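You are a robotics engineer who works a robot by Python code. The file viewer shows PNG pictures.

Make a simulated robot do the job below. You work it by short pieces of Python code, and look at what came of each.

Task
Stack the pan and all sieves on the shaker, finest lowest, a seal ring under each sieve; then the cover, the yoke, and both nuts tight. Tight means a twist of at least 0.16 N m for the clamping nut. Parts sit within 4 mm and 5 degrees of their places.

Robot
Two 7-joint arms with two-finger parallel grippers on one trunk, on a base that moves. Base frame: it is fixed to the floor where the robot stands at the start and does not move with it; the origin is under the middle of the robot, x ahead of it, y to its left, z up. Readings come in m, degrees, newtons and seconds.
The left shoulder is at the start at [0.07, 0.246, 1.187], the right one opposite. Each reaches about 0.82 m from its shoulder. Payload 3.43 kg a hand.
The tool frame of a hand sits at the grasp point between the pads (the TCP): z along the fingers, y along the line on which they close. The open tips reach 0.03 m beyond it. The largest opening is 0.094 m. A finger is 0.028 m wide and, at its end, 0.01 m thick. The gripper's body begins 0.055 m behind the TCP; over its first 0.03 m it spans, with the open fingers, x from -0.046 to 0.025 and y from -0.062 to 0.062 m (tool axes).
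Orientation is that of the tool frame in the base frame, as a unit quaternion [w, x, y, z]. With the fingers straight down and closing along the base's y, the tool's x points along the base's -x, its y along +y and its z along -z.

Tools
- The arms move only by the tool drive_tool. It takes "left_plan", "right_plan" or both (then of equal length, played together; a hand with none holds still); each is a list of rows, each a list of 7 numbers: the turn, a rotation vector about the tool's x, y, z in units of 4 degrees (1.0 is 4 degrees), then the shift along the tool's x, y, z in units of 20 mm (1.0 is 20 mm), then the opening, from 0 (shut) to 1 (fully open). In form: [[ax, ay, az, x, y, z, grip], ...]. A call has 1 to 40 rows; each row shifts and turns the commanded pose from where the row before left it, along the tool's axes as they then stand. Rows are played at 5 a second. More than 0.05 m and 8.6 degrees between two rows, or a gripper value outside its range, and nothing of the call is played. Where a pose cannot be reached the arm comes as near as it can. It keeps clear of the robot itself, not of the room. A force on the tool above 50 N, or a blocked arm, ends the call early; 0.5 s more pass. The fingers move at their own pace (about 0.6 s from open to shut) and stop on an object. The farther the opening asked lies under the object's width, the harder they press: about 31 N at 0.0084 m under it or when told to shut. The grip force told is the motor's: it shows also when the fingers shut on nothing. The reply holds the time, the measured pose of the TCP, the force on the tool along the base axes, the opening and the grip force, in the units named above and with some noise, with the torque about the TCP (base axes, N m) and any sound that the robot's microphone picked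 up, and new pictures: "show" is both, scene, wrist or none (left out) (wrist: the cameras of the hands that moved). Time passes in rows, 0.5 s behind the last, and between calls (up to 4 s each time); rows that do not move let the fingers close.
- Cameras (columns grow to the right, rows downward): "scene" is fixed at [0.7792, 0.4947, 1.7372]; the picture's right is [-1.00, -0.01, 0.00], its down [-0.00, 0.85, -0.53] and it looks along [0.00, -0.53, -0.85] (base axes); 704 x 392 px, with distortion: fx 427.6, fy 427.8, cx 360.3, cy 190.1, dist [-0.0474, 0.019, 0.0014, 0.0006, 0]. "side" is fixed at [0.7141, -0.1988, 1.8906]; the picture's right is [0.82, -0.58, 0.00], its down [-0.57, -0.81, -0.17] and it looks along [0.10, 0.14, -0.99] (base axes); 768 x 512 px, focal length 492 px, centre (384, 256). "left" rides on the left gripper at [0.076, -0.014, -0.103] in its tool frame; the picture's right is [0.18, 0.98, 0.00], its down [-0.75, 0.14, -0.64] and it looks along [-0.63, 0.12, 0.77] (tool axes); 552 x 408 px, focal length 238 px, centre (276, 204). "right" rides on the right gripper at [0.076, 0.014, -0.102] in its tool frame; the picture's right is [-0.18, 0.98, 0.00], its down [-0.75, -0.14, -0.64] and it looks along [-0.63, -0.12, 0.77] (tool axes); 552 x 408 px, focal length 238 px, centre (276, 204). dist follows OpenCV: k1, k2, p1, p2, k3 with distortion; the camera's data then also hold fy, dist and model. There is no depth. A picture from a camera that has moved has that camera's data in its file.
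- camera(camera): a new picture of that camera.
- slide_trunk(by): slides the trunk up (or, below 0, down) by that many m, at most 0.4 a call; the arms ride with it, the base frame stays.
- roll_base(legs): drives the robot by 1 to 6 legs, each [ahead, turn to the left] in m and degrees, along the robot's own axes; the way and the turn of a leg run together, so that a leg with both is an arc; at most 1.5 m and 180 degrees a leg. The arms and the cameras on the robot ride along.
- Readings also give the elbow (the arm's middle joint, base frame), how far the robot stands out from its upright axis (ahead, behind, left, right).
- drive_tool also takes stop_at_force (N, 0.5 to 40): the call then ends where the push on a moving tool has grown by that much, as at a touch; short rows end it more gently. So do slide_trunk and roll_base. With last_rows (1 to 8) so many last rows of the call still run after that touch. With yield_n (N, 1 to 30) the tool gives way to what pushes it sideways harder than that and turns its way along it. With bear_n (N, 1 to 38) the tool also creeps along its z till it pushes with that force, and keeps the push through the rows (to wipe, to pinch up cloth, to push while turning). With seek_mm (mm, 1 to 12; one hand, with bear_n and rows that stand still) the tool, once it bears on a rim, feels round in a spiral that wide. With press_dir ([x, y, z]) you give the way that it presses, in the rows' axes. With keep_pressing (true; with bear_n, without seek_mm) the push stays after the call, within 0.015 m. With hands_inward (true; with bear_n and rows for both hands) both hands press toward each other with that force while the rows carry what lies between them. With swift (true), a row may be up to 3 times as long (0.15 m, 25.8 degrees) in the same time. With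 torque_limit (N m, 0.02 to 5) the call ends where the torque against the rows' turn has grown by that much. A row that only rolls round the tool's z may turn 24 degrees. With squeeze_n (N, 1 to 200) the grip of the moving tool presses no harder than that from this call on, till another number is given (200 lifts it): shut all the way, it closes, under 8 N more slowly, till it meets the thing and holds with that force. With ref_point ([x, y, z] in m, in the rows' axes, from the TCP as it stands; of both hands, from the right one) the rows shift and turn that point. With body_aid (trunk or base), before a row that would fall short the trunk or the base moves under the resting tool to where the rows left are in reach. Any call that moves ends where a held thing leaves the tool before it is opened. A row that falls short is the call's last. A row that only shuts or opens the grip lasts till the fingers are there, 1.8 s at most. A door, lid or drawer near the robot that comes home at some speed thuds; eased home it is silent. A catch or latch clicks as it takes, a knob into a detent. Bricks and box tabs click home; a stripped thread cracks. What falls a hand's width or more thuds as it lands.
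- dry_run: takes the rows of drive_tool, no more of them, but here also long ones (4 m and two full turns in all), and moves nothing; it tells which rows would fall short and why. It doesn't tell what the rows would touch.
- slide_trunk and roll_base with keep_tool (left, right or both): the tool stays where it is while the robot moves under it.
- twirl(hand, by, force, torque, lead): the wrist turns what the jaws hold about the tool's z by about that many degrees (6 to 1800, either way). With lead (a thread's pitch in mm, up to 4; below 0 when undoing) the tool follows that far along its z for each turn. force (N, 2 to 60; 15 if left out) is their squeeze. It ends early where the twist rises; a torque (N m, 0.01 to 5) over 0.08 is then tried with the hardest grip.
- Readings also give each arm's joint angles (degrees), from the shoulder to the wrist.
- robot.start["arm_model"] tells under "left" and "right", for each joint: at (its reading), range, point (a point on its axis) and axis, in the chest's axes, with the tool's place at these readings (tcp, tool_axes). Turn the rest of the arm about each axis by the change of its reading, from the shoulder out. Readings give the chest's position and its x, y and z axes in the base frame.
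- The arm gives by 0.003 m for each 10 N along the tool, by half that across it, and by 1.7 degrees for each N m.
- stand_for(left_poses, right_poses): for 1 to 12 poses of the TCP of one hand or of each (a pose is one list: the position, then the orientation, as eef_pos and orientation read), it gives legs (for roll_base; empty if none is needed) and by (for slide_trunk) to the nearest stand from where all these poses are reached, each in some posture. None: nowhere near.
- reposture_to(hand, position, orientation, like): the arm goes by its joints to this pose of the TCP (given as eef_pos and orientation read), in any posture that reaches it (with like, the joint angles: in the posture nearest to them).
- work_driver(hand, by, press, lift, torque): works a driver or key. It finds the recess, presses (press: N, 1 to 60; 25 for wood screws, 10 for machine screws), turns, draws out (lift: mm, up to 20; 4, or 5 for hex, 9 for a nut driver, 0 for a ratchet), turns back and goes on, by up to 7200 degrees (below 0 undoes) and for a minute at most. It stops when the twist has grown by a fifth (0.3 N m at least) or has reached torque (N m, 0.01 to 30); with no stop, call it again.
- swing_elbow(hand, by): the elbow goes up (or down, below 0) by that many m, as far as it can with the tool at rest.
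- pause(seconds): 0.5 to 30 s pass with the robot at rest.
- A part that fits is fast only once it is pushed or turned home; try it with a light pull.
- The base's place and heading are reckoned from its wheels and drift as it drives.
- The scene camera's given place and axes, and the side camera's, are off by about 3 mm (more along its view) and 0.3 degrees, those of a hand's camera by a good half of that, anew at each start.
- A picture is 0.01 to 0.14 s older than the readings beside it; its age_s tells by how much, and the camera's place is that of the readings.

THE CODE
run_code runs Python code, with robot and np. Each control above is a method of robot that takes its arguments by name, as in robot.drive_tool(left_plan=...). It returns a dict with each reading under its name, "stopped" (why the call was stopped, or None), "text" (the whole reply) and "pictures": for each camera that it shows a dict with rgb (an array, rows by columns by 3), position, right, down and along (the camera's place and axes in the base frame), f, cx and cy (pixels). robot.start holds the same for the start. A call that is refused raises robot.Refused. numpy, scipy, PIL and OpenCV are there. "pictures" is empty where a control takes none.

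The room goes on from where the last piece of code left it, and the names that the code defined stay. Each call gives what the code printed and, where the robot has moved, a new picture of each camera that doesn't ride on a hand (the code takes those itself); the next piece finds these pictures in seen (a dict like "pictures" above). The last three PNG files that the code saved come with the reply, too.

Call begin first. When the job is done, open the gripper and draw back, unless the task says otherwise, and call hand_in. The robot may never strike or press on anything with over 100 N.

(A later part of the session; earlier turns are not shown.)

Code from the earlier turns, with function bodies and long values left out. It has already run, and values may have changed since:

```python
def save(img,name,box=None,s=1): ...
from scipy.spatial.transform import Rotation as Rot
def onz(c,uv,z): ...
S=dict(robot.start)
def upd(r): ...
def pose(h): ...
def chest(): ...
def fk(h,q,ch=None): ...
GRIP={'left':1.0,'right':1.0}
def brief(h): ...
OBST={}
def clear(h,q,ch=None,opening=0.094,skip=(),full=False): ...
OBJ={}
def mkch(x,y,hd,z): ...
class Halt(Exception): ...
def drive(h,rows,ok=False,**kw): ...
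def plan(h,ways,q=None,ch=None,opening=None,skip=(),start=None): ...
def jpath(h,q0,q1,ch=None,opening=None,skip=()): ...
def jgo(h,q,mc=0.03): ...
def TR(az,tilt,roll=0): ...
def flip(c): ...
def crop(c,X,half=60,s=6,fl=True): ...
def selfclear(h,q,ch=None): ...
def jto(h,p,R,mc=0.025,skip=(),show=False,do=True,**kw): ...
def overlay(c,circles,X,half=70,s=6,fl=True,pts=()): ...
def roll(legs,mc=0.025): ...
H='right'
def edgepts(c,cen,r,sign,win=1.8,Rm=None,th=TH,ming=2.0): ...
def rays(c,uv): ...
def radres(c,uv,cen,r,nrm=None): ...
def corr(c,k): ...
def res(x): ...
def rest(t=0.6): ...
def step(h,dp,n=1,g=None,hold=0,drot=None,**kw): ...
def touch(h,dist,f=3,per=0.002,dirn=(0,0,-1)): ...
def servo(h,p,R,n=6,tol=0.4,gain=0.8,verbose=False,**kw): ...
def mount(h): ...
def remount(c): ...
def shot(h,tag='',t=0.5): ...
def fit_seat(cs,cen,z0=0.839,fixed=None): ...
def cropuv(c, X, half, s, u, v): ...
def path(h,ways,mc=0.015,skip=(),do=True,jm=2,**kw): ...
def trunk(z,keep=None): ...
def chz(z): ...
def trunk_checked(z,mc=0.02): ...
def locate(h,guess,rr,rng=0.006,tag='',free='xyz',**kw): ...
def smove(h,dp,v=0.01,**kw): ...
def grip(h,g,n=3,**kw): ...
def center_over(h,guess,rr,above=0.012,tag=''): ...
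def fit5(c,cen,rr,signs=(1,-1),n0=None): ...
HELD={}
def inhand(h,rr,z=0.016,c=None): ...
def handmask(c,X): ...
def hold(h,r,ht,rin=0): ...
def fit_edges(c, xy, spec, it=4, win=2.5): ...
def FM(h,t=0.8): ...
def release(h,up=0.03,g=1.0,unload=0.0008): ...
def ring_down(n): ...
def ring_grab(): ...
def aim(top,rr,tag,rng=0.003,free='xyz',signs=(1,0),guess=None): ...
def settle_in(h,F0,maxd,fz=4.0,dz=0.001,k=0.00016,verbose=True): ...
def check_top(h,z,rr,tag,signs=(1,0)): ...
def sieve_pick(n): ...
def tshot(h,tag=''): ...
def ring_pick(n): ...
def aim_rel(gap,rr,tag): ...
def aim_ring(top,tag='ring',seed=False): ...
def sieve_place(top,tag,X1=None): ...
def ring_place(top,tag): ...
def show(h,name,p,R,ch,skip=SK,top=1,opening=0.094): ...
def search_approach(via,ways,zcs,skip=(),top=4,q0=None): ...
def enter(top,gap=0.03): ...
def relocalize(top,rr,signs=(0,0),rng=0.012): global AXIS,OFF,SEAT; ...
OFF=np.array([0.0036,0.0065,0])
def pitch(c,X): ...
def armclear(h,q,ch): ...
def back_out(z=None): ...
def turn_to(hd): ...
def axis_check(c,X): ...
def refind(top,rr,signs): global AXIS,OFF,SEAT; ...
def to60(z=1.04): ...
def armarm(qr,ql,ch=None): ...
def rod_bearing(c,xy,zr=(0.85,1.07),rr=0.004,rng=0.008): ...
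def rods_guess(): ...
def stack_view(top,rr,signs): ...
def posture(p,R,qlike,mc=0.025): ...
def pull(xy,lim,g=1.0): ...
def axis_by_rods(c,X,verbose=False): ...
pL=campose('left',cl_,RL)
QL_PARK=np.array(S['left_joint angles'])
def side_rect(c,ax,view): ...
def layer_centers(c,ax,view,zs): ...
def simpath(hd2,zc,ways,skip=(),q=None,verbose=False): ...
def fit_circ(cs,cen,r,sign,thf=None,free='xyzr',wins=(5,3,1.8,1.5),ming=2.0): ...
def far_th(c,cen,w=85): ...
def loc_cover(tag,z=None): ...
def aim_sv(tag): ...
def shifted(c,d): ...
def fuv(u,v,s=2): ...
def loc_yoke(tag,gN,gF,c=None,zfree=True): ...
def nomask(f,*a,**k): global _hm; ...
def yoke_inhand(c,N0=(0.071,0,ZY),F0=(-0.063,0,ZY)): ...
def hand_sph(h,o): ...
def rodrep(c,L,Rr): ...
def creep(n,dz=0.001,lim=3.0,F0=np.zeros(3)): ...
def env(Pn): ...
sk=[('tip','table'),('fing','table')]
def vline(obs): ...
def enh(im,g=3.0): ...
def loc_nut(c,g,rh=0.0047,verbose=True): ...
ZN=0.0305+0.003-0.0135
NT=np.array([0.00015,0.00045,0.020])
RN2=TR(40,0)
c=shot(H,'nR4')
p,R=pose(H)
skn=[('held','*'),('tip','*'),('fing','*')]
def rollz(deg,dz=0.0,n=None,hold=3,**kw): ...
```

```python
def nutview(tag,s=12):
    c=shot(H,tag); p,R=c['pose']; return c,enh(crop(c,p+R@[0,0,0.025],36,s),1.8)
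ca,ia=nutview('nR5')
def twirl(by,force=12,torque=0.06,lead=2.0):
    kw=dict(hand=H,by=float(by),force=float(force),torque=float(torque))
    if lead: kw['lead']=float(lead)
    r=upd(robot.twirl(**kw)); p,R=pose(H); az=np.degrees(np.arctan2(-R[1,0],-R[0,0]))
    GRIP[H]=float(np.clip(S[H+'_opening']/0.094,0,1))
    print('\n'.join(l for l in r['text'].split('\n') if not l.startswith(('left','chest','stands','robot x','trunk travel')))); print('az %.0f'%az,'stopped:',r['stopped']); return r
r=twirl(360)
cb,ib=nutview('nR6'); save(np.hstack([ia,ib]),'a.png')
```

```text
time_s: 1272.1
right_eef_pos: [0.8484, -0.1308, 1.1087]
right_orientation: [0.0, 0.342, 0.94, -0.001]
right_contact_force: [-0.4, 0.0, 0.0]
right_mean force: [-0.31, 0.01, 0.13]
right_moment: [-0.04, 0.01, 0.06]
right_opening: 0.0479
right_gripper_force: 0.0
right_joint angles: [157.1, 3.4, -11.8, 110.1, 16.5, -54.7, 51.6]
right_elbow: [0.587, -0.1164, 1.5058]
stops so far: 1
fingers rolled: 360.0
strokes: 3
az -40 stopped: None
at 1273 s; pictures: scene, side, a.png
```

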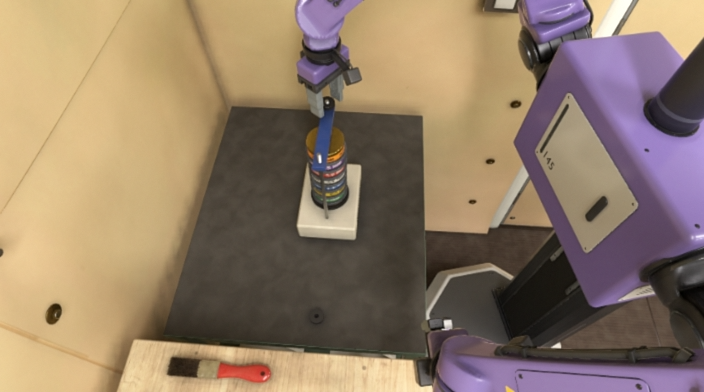

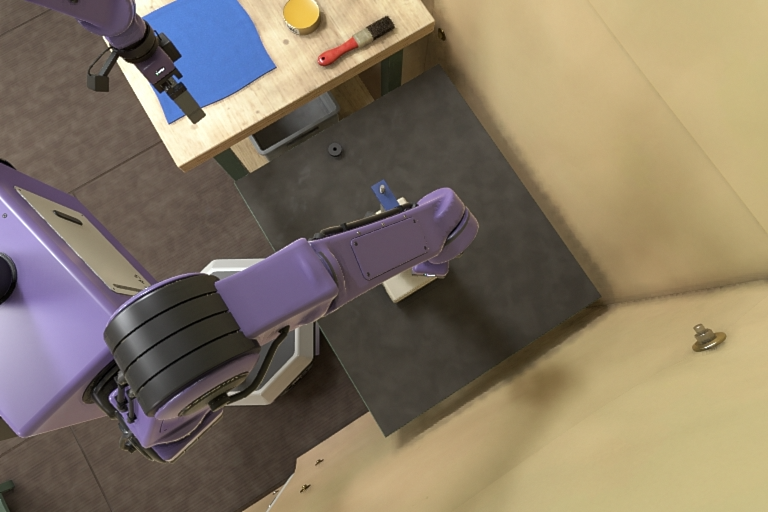

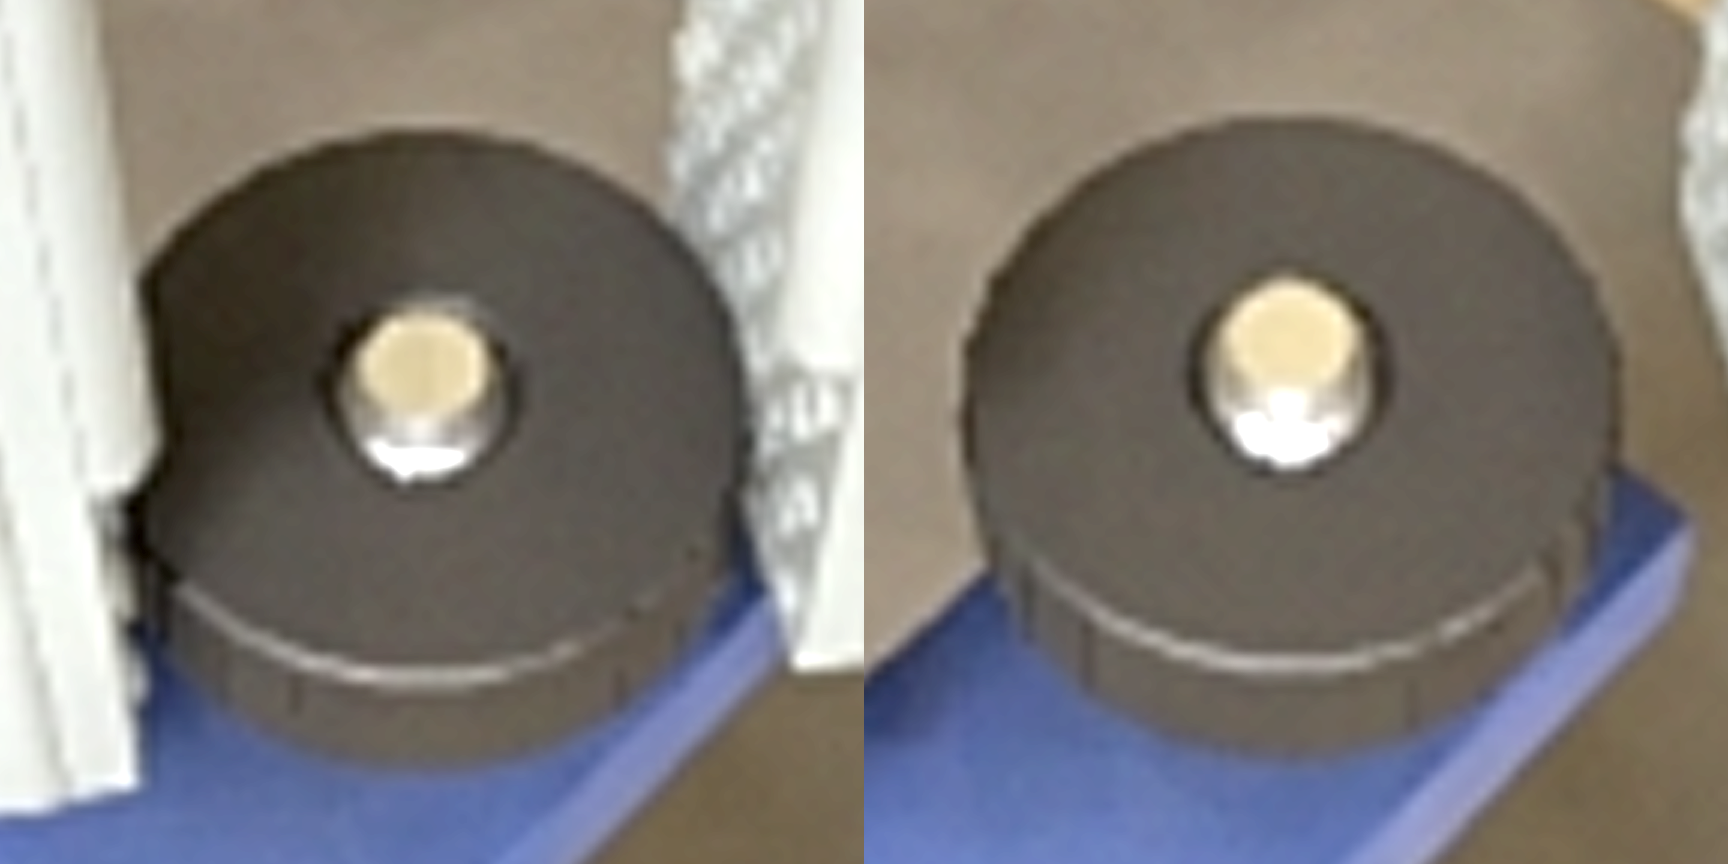

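```python
def nut_meas(c,verbose=True):
    # nut top centre from its bright near edge/outline, rod top from its face; both in tool frame
    p,R=c['pose']; return p,R
step(H,[0,0,0.0014],1,hold=1)
cc,ic=nutview('nR7')
r=twirl(720,lead=1.5)
cd,id_=nutview('nR8'); save(np.hstack([ic,id_]),'a.png'); save(flip(cd),'b.png',s=2)
```

```text
time_s: 1329.6
right_eef_pos: [0.8488, -0.1303, 1.1074]
right_orientation: [-0.003, 0.341, 0.94, -0.006]
right_contact_force: [0.1, 0.4, -0.8]
right_mean force: [0.06, 0.08, 0.27]
right_moment: [-0.01, -0.03, 0.02]
right_opening: 0.0479
right_gripper_force: 0.1
right_joint angles: [156.2, 1.6, -12.6, 109.8, 18.8, -55.0, 50.0]
right_elbow: [0.5892, -0.1058, 1.5054]
stops so far: 1
fingers rolled: 720.0
strokes: 6
az -40 stopped: None
at 1330 s; pictures: scene, side, a.png, b.png
```

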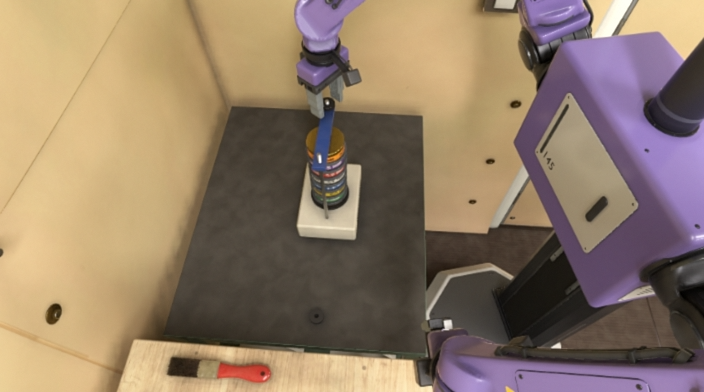

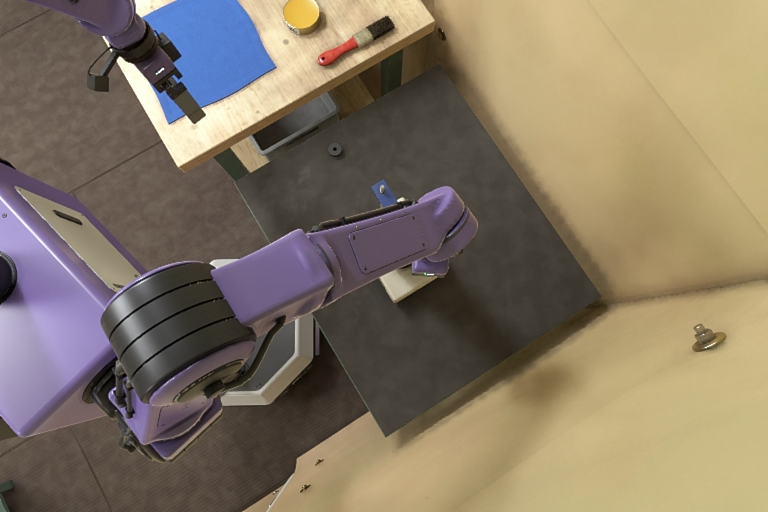

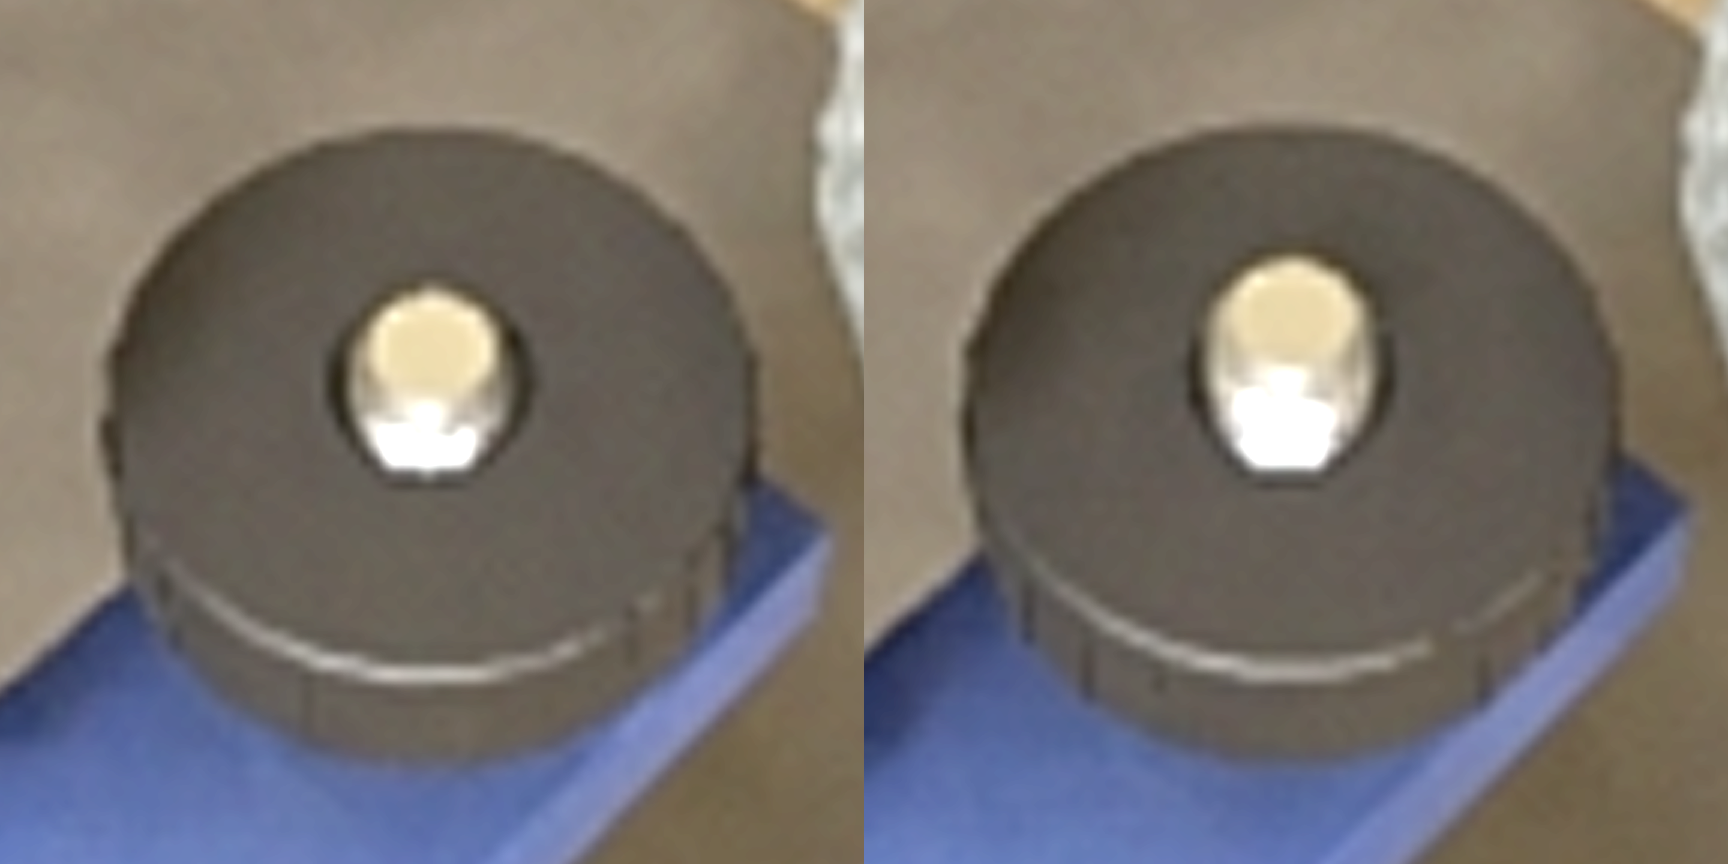

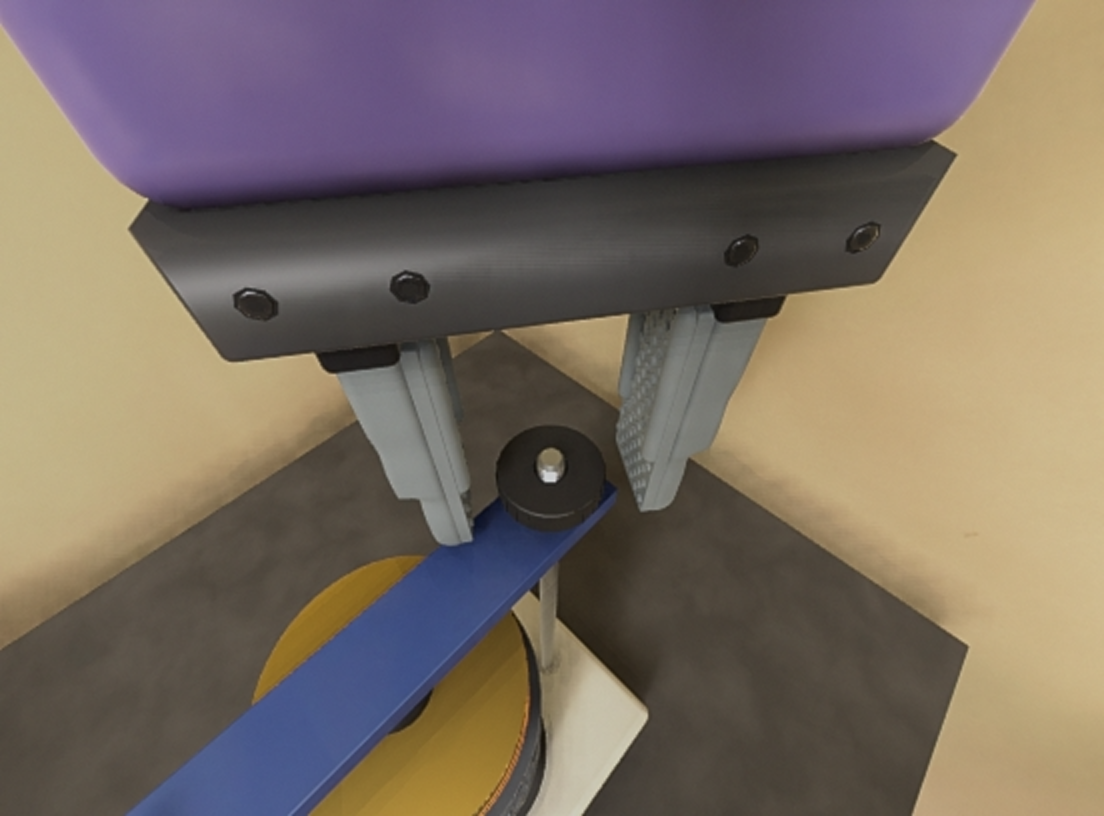

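```python
r=twirl(360,lead=1.5,torque=0.05)
ce,ie=nutview('nR9'); save(np.hstack([id_,ie]),'a.png')
TURN={'R':80+360+720+S['fingers rolled']}; print(TURN)
HELD.clear()
smove(H,[0,0,0.032],v=0.008); brief(H)
c=shot(H,'nR10'); save(flip(c),'b.png',s=2)
```

```text
time_s: 1365.6
right_eef_pos: [0.8492, -0.1313, 1.1058]
right_orientation: [-0.004, -0.554, 0.832, -0.005]
right_contact_force: [0.1, -0.4, 0.1]
right_mean force: [0.02, 0.07, 0.18]
right_moment: [0.03, 0.04, 0.02]
right_opening: 0.0482
right_gripper_force: 0.1
right_joint angles: [153.7, 49.6, 18.2, 110.3, -37.1, -79.5, -4.2]
right_elbow: [0.5929, -0.3091, 1.4144]
stops so far: 1
fingers rolled: 226.0
strokes: 4
stopped: the twist at the wrist rose to the torque asked for
az 67 stopped: the twist at the wrist rose to the torque asked for
{'R': 1386.0}
right p [ 0.8479 -0.1306  1.1375] F [0.4, 0.4, 0.8] M [0.04, -0.01, 0.01] open 0.0482 gf 0.1 q [157.7, 48.6, 18.1, 109.3, -32.2, -83.9, -4.3] el [0.5811, -0.308, 1.4256] stop None
at 1368 s; pictures: scene, side, a.png, b.png
```

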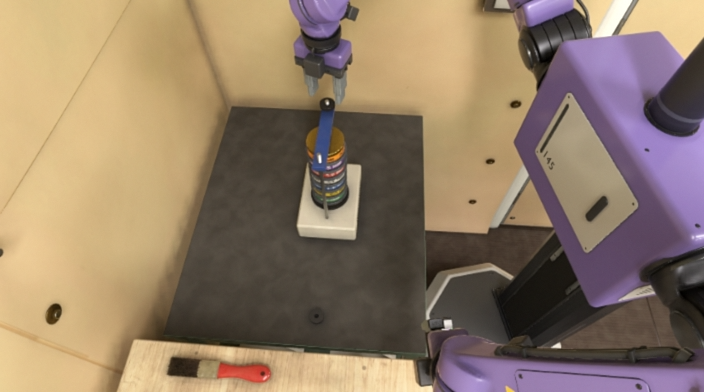

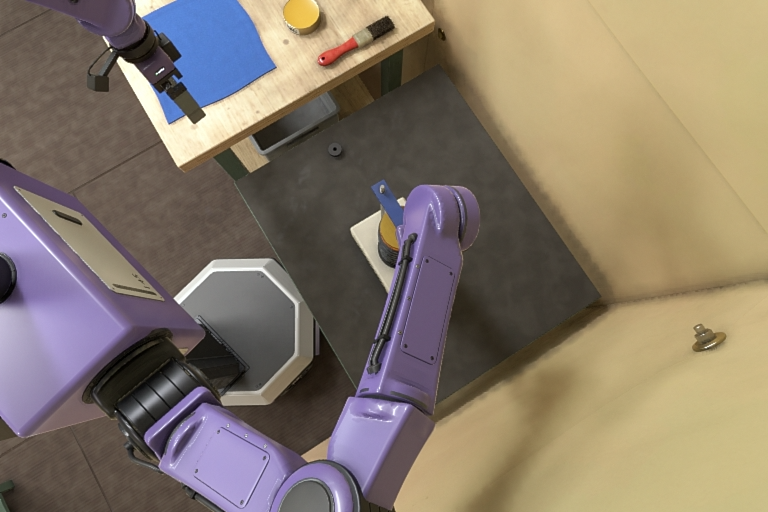

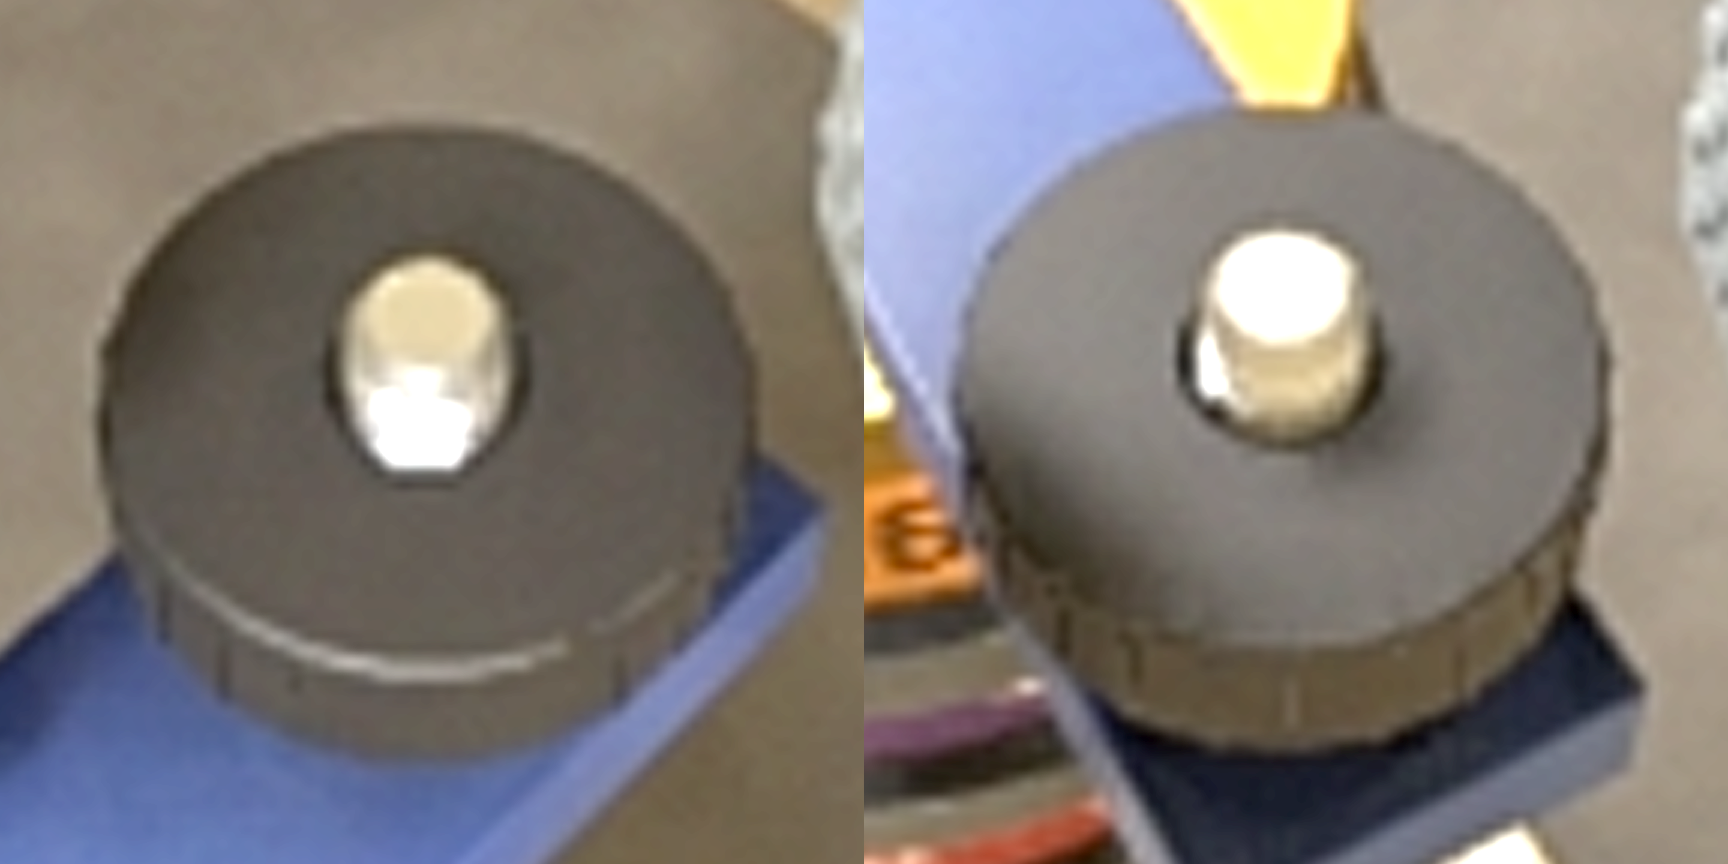

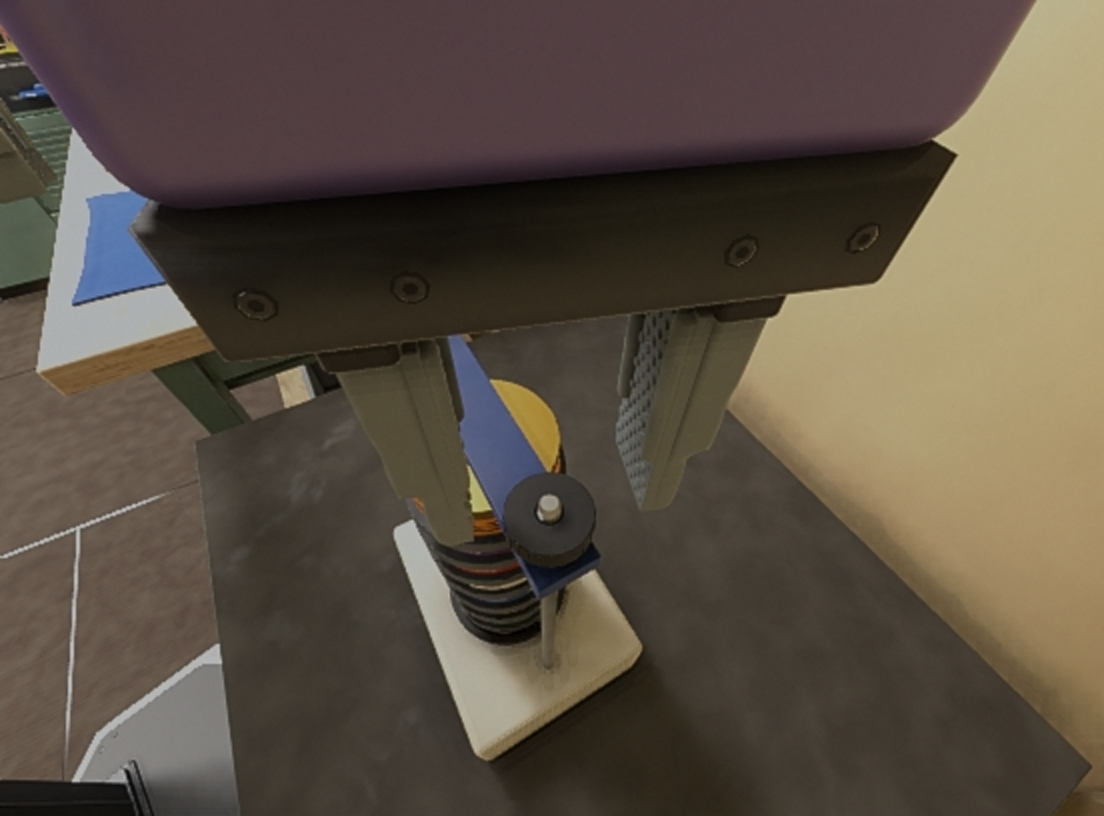

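```python
print(clear(H,S[H+'_joint angles'],(chest()[0]+OFF,chest()[1]),0.048,full=True)[:3])
r=upd(robot.swing_elbow(hand=H,by=0.075)); print(r['stopped']); brief(H)
OBST['nutR']=(np.array([0.8485,-0.1305])+OFF[:2],0.016,1.07,1.088)
print(pL,QL_PARK)
for az,pp in ((-55,[0.755,0.075,1.085]),(-45,[0.745,0.04,1.085]),(-35,[0.735,0.01,1.085])):
    try:
        cnd=jto('left',pp,TR(az,58),do=False); print(az,cnd)
    except Halt as e: print(az,e)
```

```text
[(0.0233, 'tip', 'rodR'), (0.0316, 'upper', 'wallR'), (0.0381, 'tip', 'yoke')]
None
right p [ 0.8481 -0.1308  1.1375] F [0.0, 0.8, -0.7] M [0.03, 0.01, -0.03] open 0.0482 gf 0.1 q [162.6, 26.4, 1.7, 109.3, -13.9, -66.7, -26.1] el [0.5723, -0.2256, 1.4922] stop None
[0.877  0.0787 1.0099] [162.6  20.5   6.4 131.5  -0.8 -40.5  16.1]
-55 (np.float64(111.4), array([137.3041,   1.1992,  40.7327, 122.747 , -32.566 ,  29.0156, -25.4959]), (0.0656, 'tip', 'yoke'), 0.245, 21, 0.104)
-45 (np.float64(108.5), array([133.1182,  -2.0263,  50.3334, 122.4714,   0.6655,  39.0676, -54.6761]), (0.0539, 'tip', 'yoke'), 0.278, 21, 0.101)
-35 (np.float64(105.7), array([113.6332,   0.7829,  65.2518, 119.5344,  12.5513,  63.3518, -88.7959]), (0.057, 'tip', 'yoke'), 0.217, 24, 0.073)
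at 1369 s; pictures: scene, side
```

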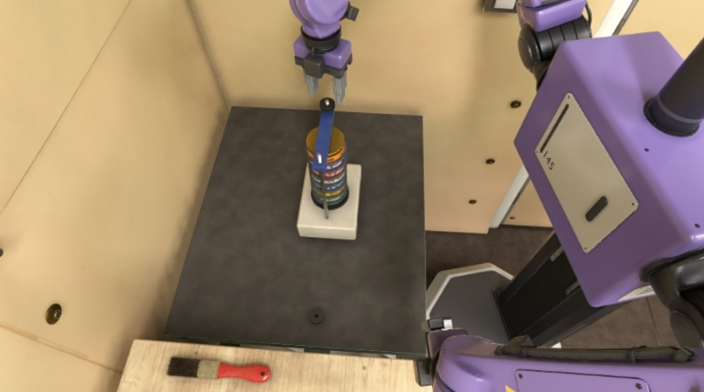

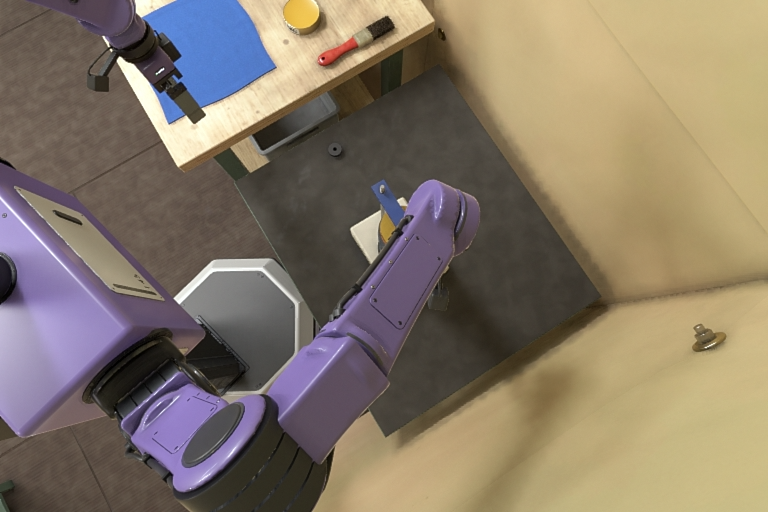

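```python
pV=np.array([0.755,0.03,1.085]); RV=TR(-47,58)
cnd=jto('left',pV,RV,do=False); print(cnd)
ql0=np.array(S['left_joint angles']); qr=np.array(S[H+'_joint angles'])
aa=min(armarm(qr,ql0+(cnd[1]-ql0)*s) for s in np.linspace(0,1,15)); print('armarm',aa, jpath('left',ql0,cnd[1]))
if aa<0.04: raise Halt('arms')
jto('left',pV,RV); brief('left')
cl1=shot('left','sideN1'); save(flip(cl1),'a.png',s=2)
Xn=np.array([0.8485,-0.1305,1.075]); save(enh(crop(cl1,Xn,30,14),1.3),'b.png')
```

```text
(np.float64(110.6), array([122.8547,   4.1097,  55.521 , 119.1659,   7.5581,  38.1366, -73.2108]), (0.0384, 'tip', 'yoke'), 0.244, 25, 0.122)
armarm 0.09960970652231463 (0.0384, 'tip', 'yoke')
left p [0.7553 0.0312 1.0849] F [0.1, -1.1, -1.2] M [0.03, 0.02, 0.02] open 0.0939 gf 0.1 q [124.8, 2.9, 54.4, 119.1, 6.7, 36.9, -69.7] el [0.6007, 0.4011, 1.4045] stop None
at 1372 s; pictures: scene, side, a.png, b.png
```

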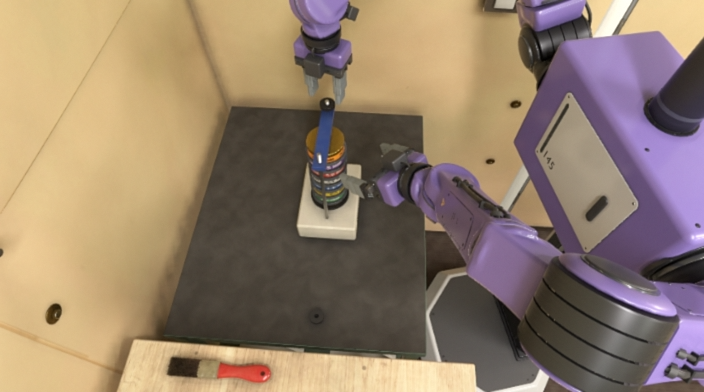

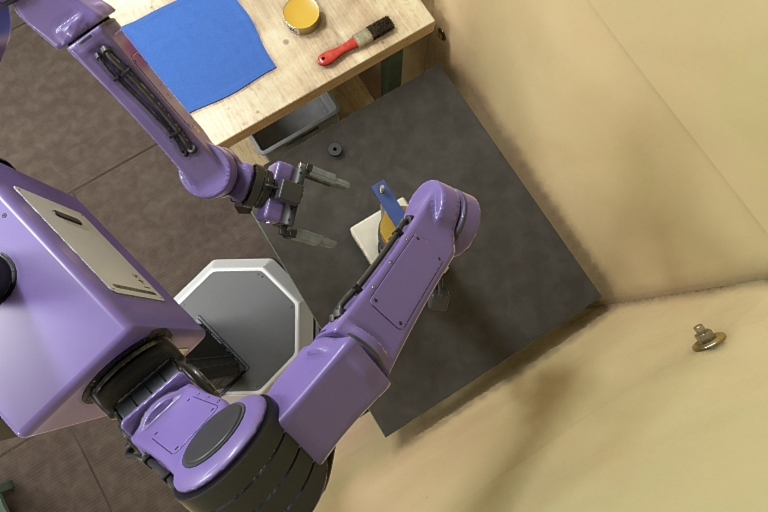

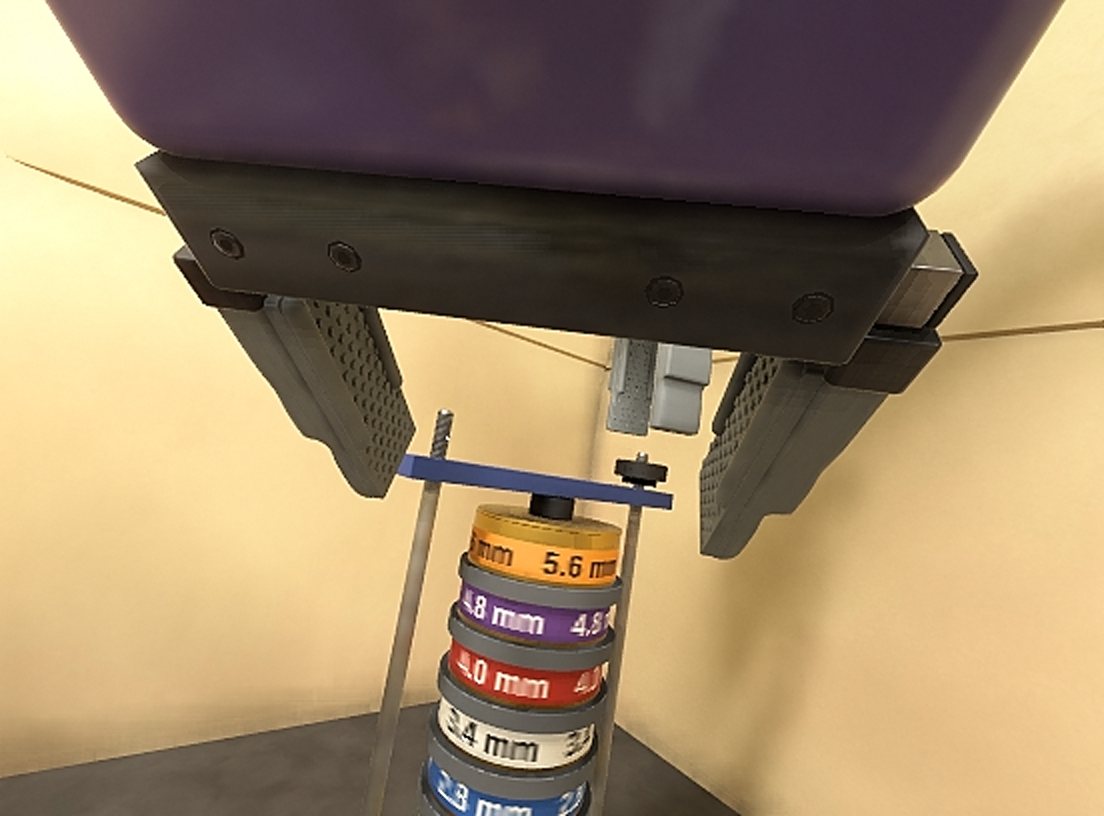

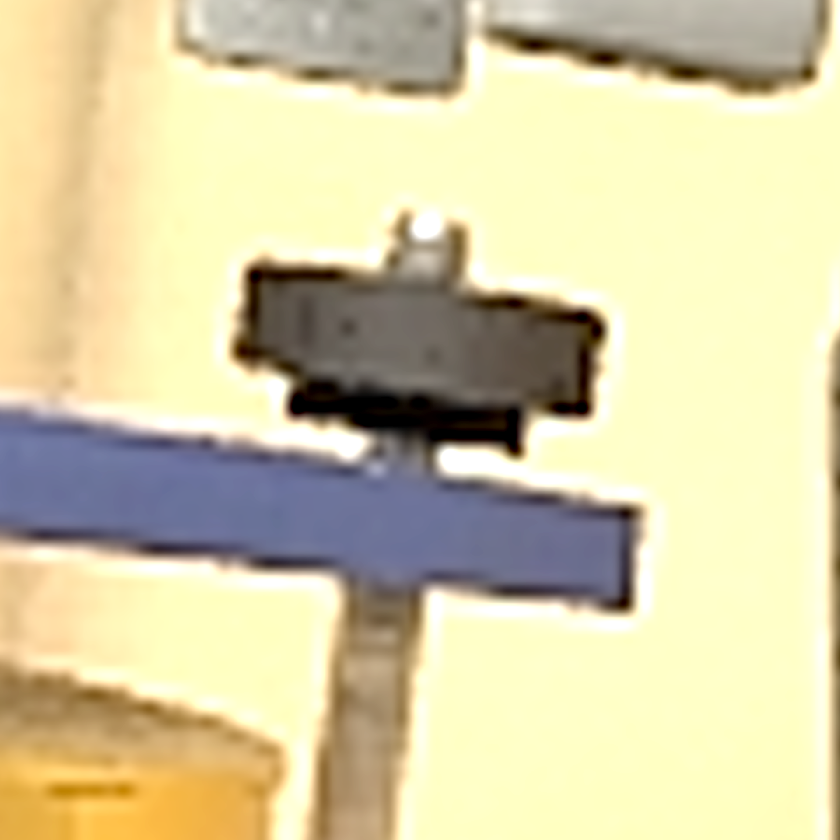

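```python
qlV=np.array(S['left_joint angles'])
jgo('left',QL_PARK); brief('left')
p,R=pose(H)
path(H,[(p,TR(20,0))],mc=0.01,jm=2); brief(H)
path(H,[([0.81,-0.11,1.128],TR(20,0)),([0.78,-0.08,1.10],TR(20,0)),([0.745,-0.04,1.06],TR(20,0)),([0.715,0.0,1.0],TR(20,0))],mc=0.012,v=0.016,jm=1); brief(H)
x,y,hd=S['robot x, y, heading']; q0=np.array(S[H+'_joint angles'])
gA=np.r_[OBJ['nutA'][:2]-OFF[:2],0.813]
for hd2 in (10.4,25,35,45):
    ways=[([0.80,0.17,0.97],TR(20,0)),(np.r_[gA[:2],0.87],TR(20,0)),(gA,TR(20,0))]
    print(hd2,simpath(hd2,1.253,ways,sk))
```

```text
left p [0.6633 0.3712 1.0707] F [0.4, -0.4, 0.6] M [-0.02, 0.04, 0.03] open 0.0939 gf 0.1 q [162.8, 19.7, 6.2, 131.5, 0.5, -40.2, 14.8] el [0.4418, 0.4782, 1.5083] stop None
path (0.023, 'tip', 'nutR') jm 7 err 0.0000 [162.  14.  -5. 109.   1. -61.   7.]
right p [ 0.8482 -0.1301  1.1385] F [-0.1, 0.5, 0.2] M [-0.02, 0.0, -0.05] open 0.0482 gf 0.1 q [162.2, 13.9, -5.7, 109.2, 2.1, -61.1, 6.2] el [0.57, -0.1696, 1.5108] stop None
path (0.0075, 'tip', 'rodR') jm 3 err 0.0000 [153.  -4.  12. 134.  -0. -22.  15.]
Traceback (most recent call last):
  File "code160", line 5, in <module>
    path(H,[([0.81,-0.11,1.128],TR(20,0)),([0.78,-0.08,1.10],TR(20,0)),([0.745,-0.04,1.06],TR(20,0)),([0.715,0.0,1.0],TR(20,0))],mc=0.012,v=0.016,jm=1); brief(H)
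    ~~~~^^^^^^^^^^^^^^^^^^^^^^^^^^^^^^^^^^^^^^^^^^^^^^^^^^^^^^^^^^^^^^^^^^^^^^^^^^^^^^^^^^^^^^^^^^^^^^^^^^^^^^^^^^^^^^^^^^^^^^^^^^^^^^^^^^^^^^^^^^^^^^^
  File "code35", line 6, in path
    if pl['cl'][0]<mc or pl['err']>0.003 or pl['jm']<jm: raise Halt('path refused')
                                                         ^^^^^^^^^^^^^^^^^^^^^^^^^^
Halt: path refused
at 1377 s; pictures: scene, side
```

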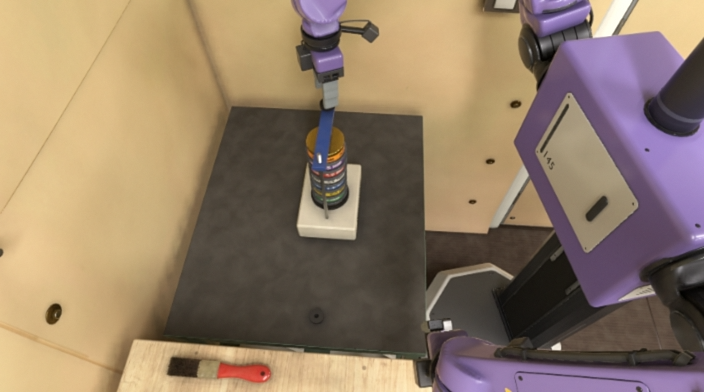

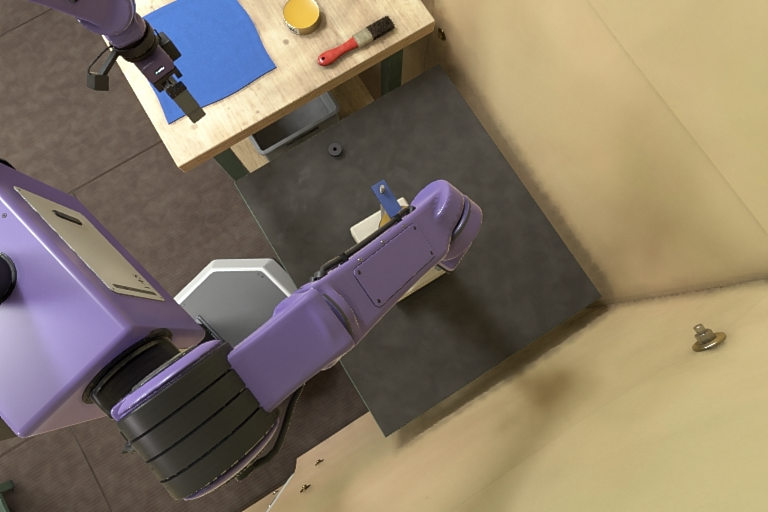

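```python
path(H,[([0.845,-0.07,1.138],TR(20,0)),([0.80,-0.06,1.118],TR(20,0)),([0.77,-0.05,1.09],TR(20,0)),([0.745,-0.04,1.06],TR(20,0)),([0.715,0.0,1.0],TR(20,0))],mc=0.011,v=0.016,jm=1); brief(H)
x,y,hd=S['robot x, y, heading']; q0=np.array(S[H+'_joint angles'])
gA=np.r_[OBJ['nutA'][:2]-OFF[:2],0.813]
for hd2 in (10.4,25,35,45):
    ways=[([0.78,0.17,0.97],TR(20,0)),(np.r_[gA[:2],0.87],TR(20,0)),(gA,TR(20,0))]
    o=simpath(hd2,1.253,ways,sk); print(hd2,o,armarm(o[-1],np.array(S['left_joint angles']),mkch(x,y,hd2,1.253)))
```

```text
path (0.0112, 'tip', 'rodR') jm 5 err 0.0000 [153.  -4.  12. 134.   0. -22.  14.]
right p [ 0.7142 -0.0017  0.9995] F [-0.1, 0.1, -0.4] M [-0.01, -0.04, -0.02] open 0.0482 gf 0.0 q [153.3, -4.8, 12.3, 134.1, 0.5, -21.5, 13.4] el [0.5902, -0.0639, 1.4967] stop None
10.4 ((0.0819, 'fore', 'yoke'), (0.0388, 'fing', 'bench'), np.float64(0.0), 0, array([ 88., -23.,  12.,  43.,  -3., -54.,  39.])) 0.13769850878467274
25 ((0.1074, 'fore', 'yoke'), (0.0388, 'fing', 'bench'), np.float64(0.0), 9, array([101., -14.,   2.,  70.,   9., -35.,  28.])) 0.24067980855760607
35 ((0.119, 'fore', 'yoke'), (0.0388, 'fing', 'bench'), np.float64(0.0), 11, array([106.,  -4.,   0.,  84.,   9., -25.,  23.])) 0.3104337850877411
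45 ((0.1263, 'wrist', 'yoke'), (0.0388, 'fing', 'bench'), np.float64(0.0), 9, array([109.,   7.,  -3.,  94.,   7., -17.,  19.])) 0.3566
at 1385 s; pictures: scene, side
```

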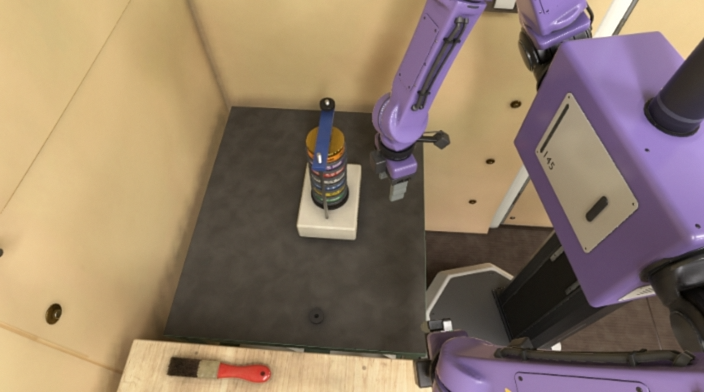

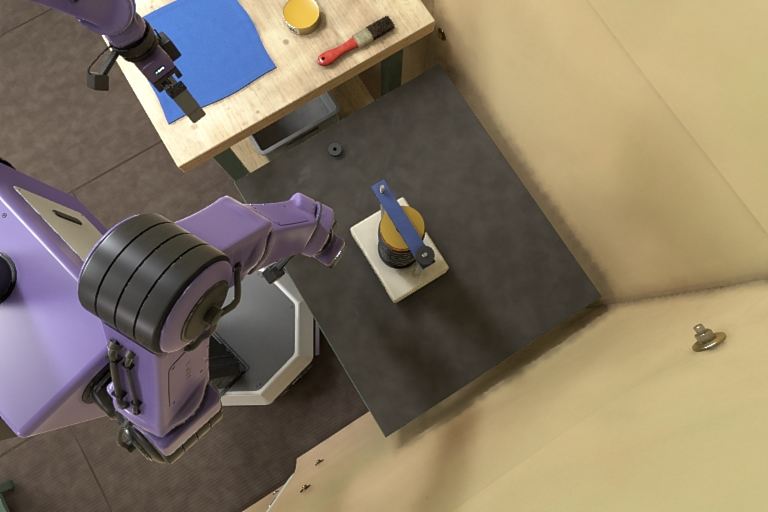

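```python
turn_to(27)
grip(H,0.55,2); RNA=TR(20,0)
path(H,[([0.78,0.17,0.97],RNA),(np.r_[gA[0]-0.015,gA[1]-0.005,0.875],RNA)],mc=0.025,v=0.018); a1=shot(H,'nA1')
path(H,[(np.r_[gA[:2],0.84],RNA)],mc=0.02,v=0.01,skip=sk); a2=shot(H,'nA2'); brief(H)
g=np.r_[gA[:2],0.7925]
save(enh(np.hstack([overlay(c,[(g,0.0047),(g,0.0155)],g,40,8) for c in (a1,a2)]),2),'a.png')
```

```text
(0.0584, 'fing', 'stack', 'right', np.float64(0.331), np.float64(0.111), 14) (np.float64(0.3313), np.float64(0.1114), 27.0)
None [0.3297, 0.112, 27.1] [0.3303, 0.109, 1.2514]
path (0.064, 'fing', 'bench') jm 11 err 0.0000 [115. -12.   5.  86.  10. -33.  27.]
path (0.0472, 'body', 'bench') jm 11 err 0.0000 [107. -12.   3.  77.  10. -34.  27.]
right p [0.873  0.2228 0.8413] F [-0.6, 0.1, -0.7] M [0.02, -0.04, 0.02] open 0.052 gf 0.1 q [107.4, -11.5, 3.3, 77.9, 9.9, -33.8, 26.6] el [0.7255, 0.1035, 1.3063] stop None
at 1394 s; pictures: scene, side, a.png
```

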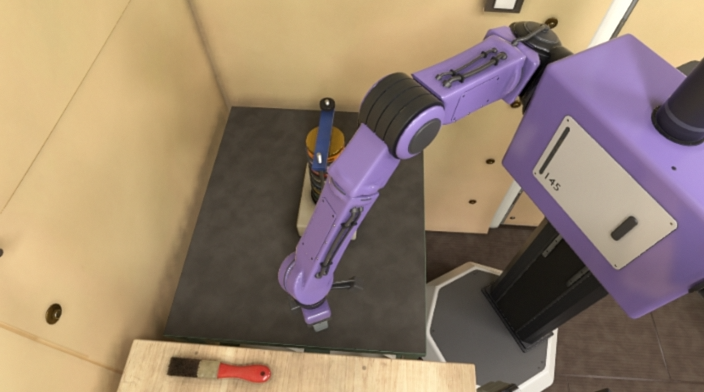

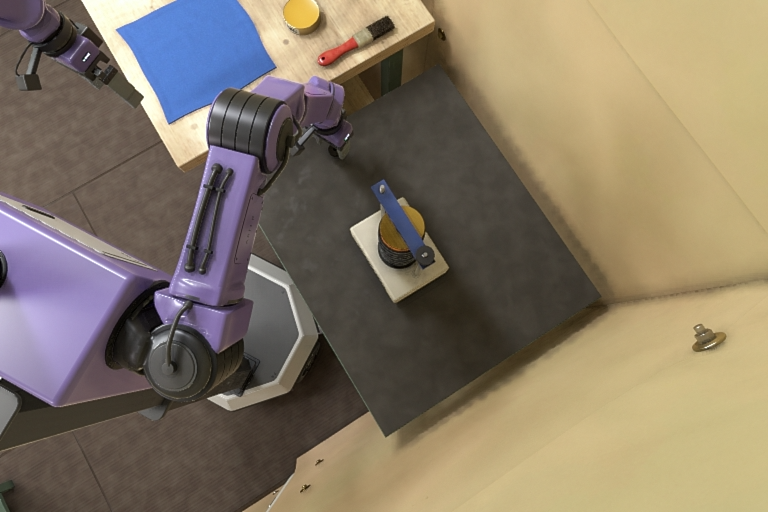

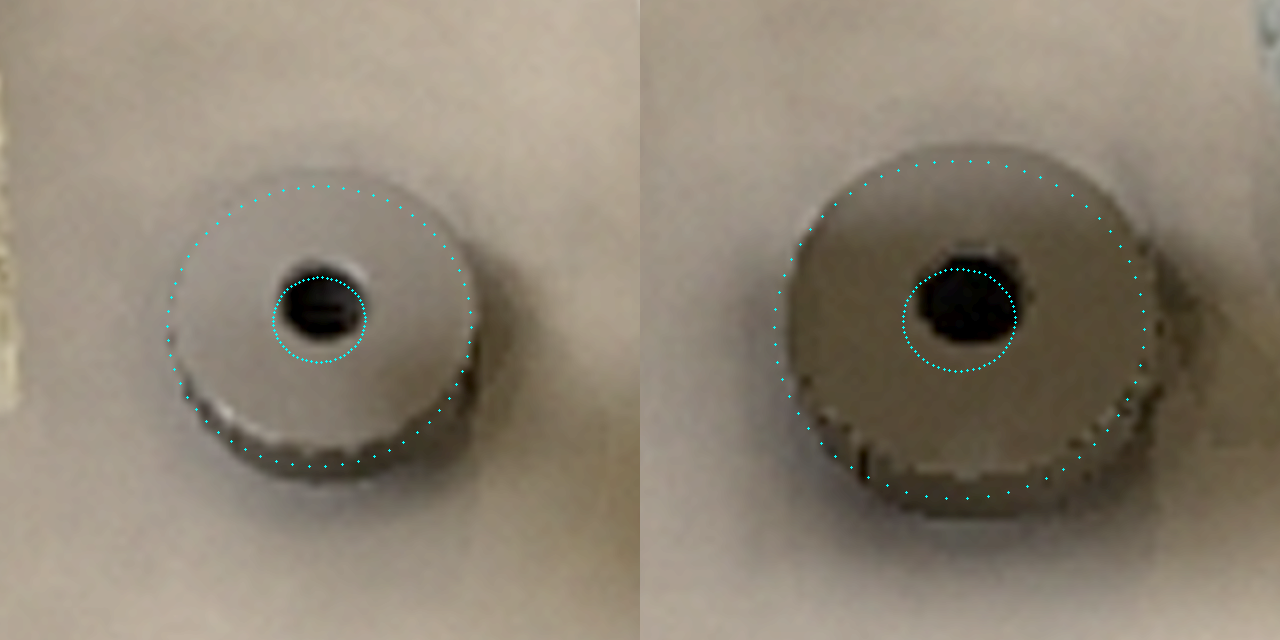

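```python
g2=onz(a2,cropuv(a2,g,40,8,970-640,296),0.7925)
v=loc_nut(a2,g2); d=v[:3]-a2['pose'][0]
smove(H,np.r_[d[:2],-0.004],v=0.003)
smove(H,[0,0,-0.021],v=0.004,stop_at_force=3)
r=touch(H,0.01,f=2.5,per=0.001); brief(H)
step(H,[0,0,0.003],1,hold=1)
a3=shot(H,'nA3'); p,R=a3['pose']
v=loc_nut(a3,np.r_[v[:2],p[2]-ZN])
save(enh(overlay(a3,[(v[:3],v[3]),(v[:3],0.0155),(v[:3]-[0,0,0.009],0.0155)],v[:3],50,10),2),'a.png'); brief(H)
```

```text
nA2 nut [0.8758 0.2234 0.7925 0.0047] 0.1 60 tool [-2.9  -0.79 48.79]
STOPPED: stopped in row 8 (right hand): the force on the tool changed by as much as was asked; the commanded pose now lies on the row's line, as far along as the tool got
right p [0.8757 0.2248 0.8101] F [-1.1, -0.9, 1.5] M [-0.03, -0.03, 0.01] open 0.052 gf 0.1 q [101.2, -11.6, 2.1, 71.8, 9.5, -33.7, 26.8] el [0.7299, 0.1033, 1.2777] stop stopped in row 8 (right hand): the force on the tool changed by as much as was asked; the commanded pose now lies on the row's line, as far along as the tool got
nA3 nut [0.8753 0.223  0.7945 0.0048] 0.09 55 tool [ 1.39 -0.6  20.  ]
right p [0.8765 0.224  0.8145] F [0.1, 0.9, 0.0] M [-0.02, -0.02, -0.02] open 0.052 gf 0.1 q [101.7, -11.5, 2.3, 72.3, 9.6, -33.7, 26.7] el [0.7302, 0.1036, 1.2824] stop None
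at 1400 s; pictures: scene, side, a.png
```

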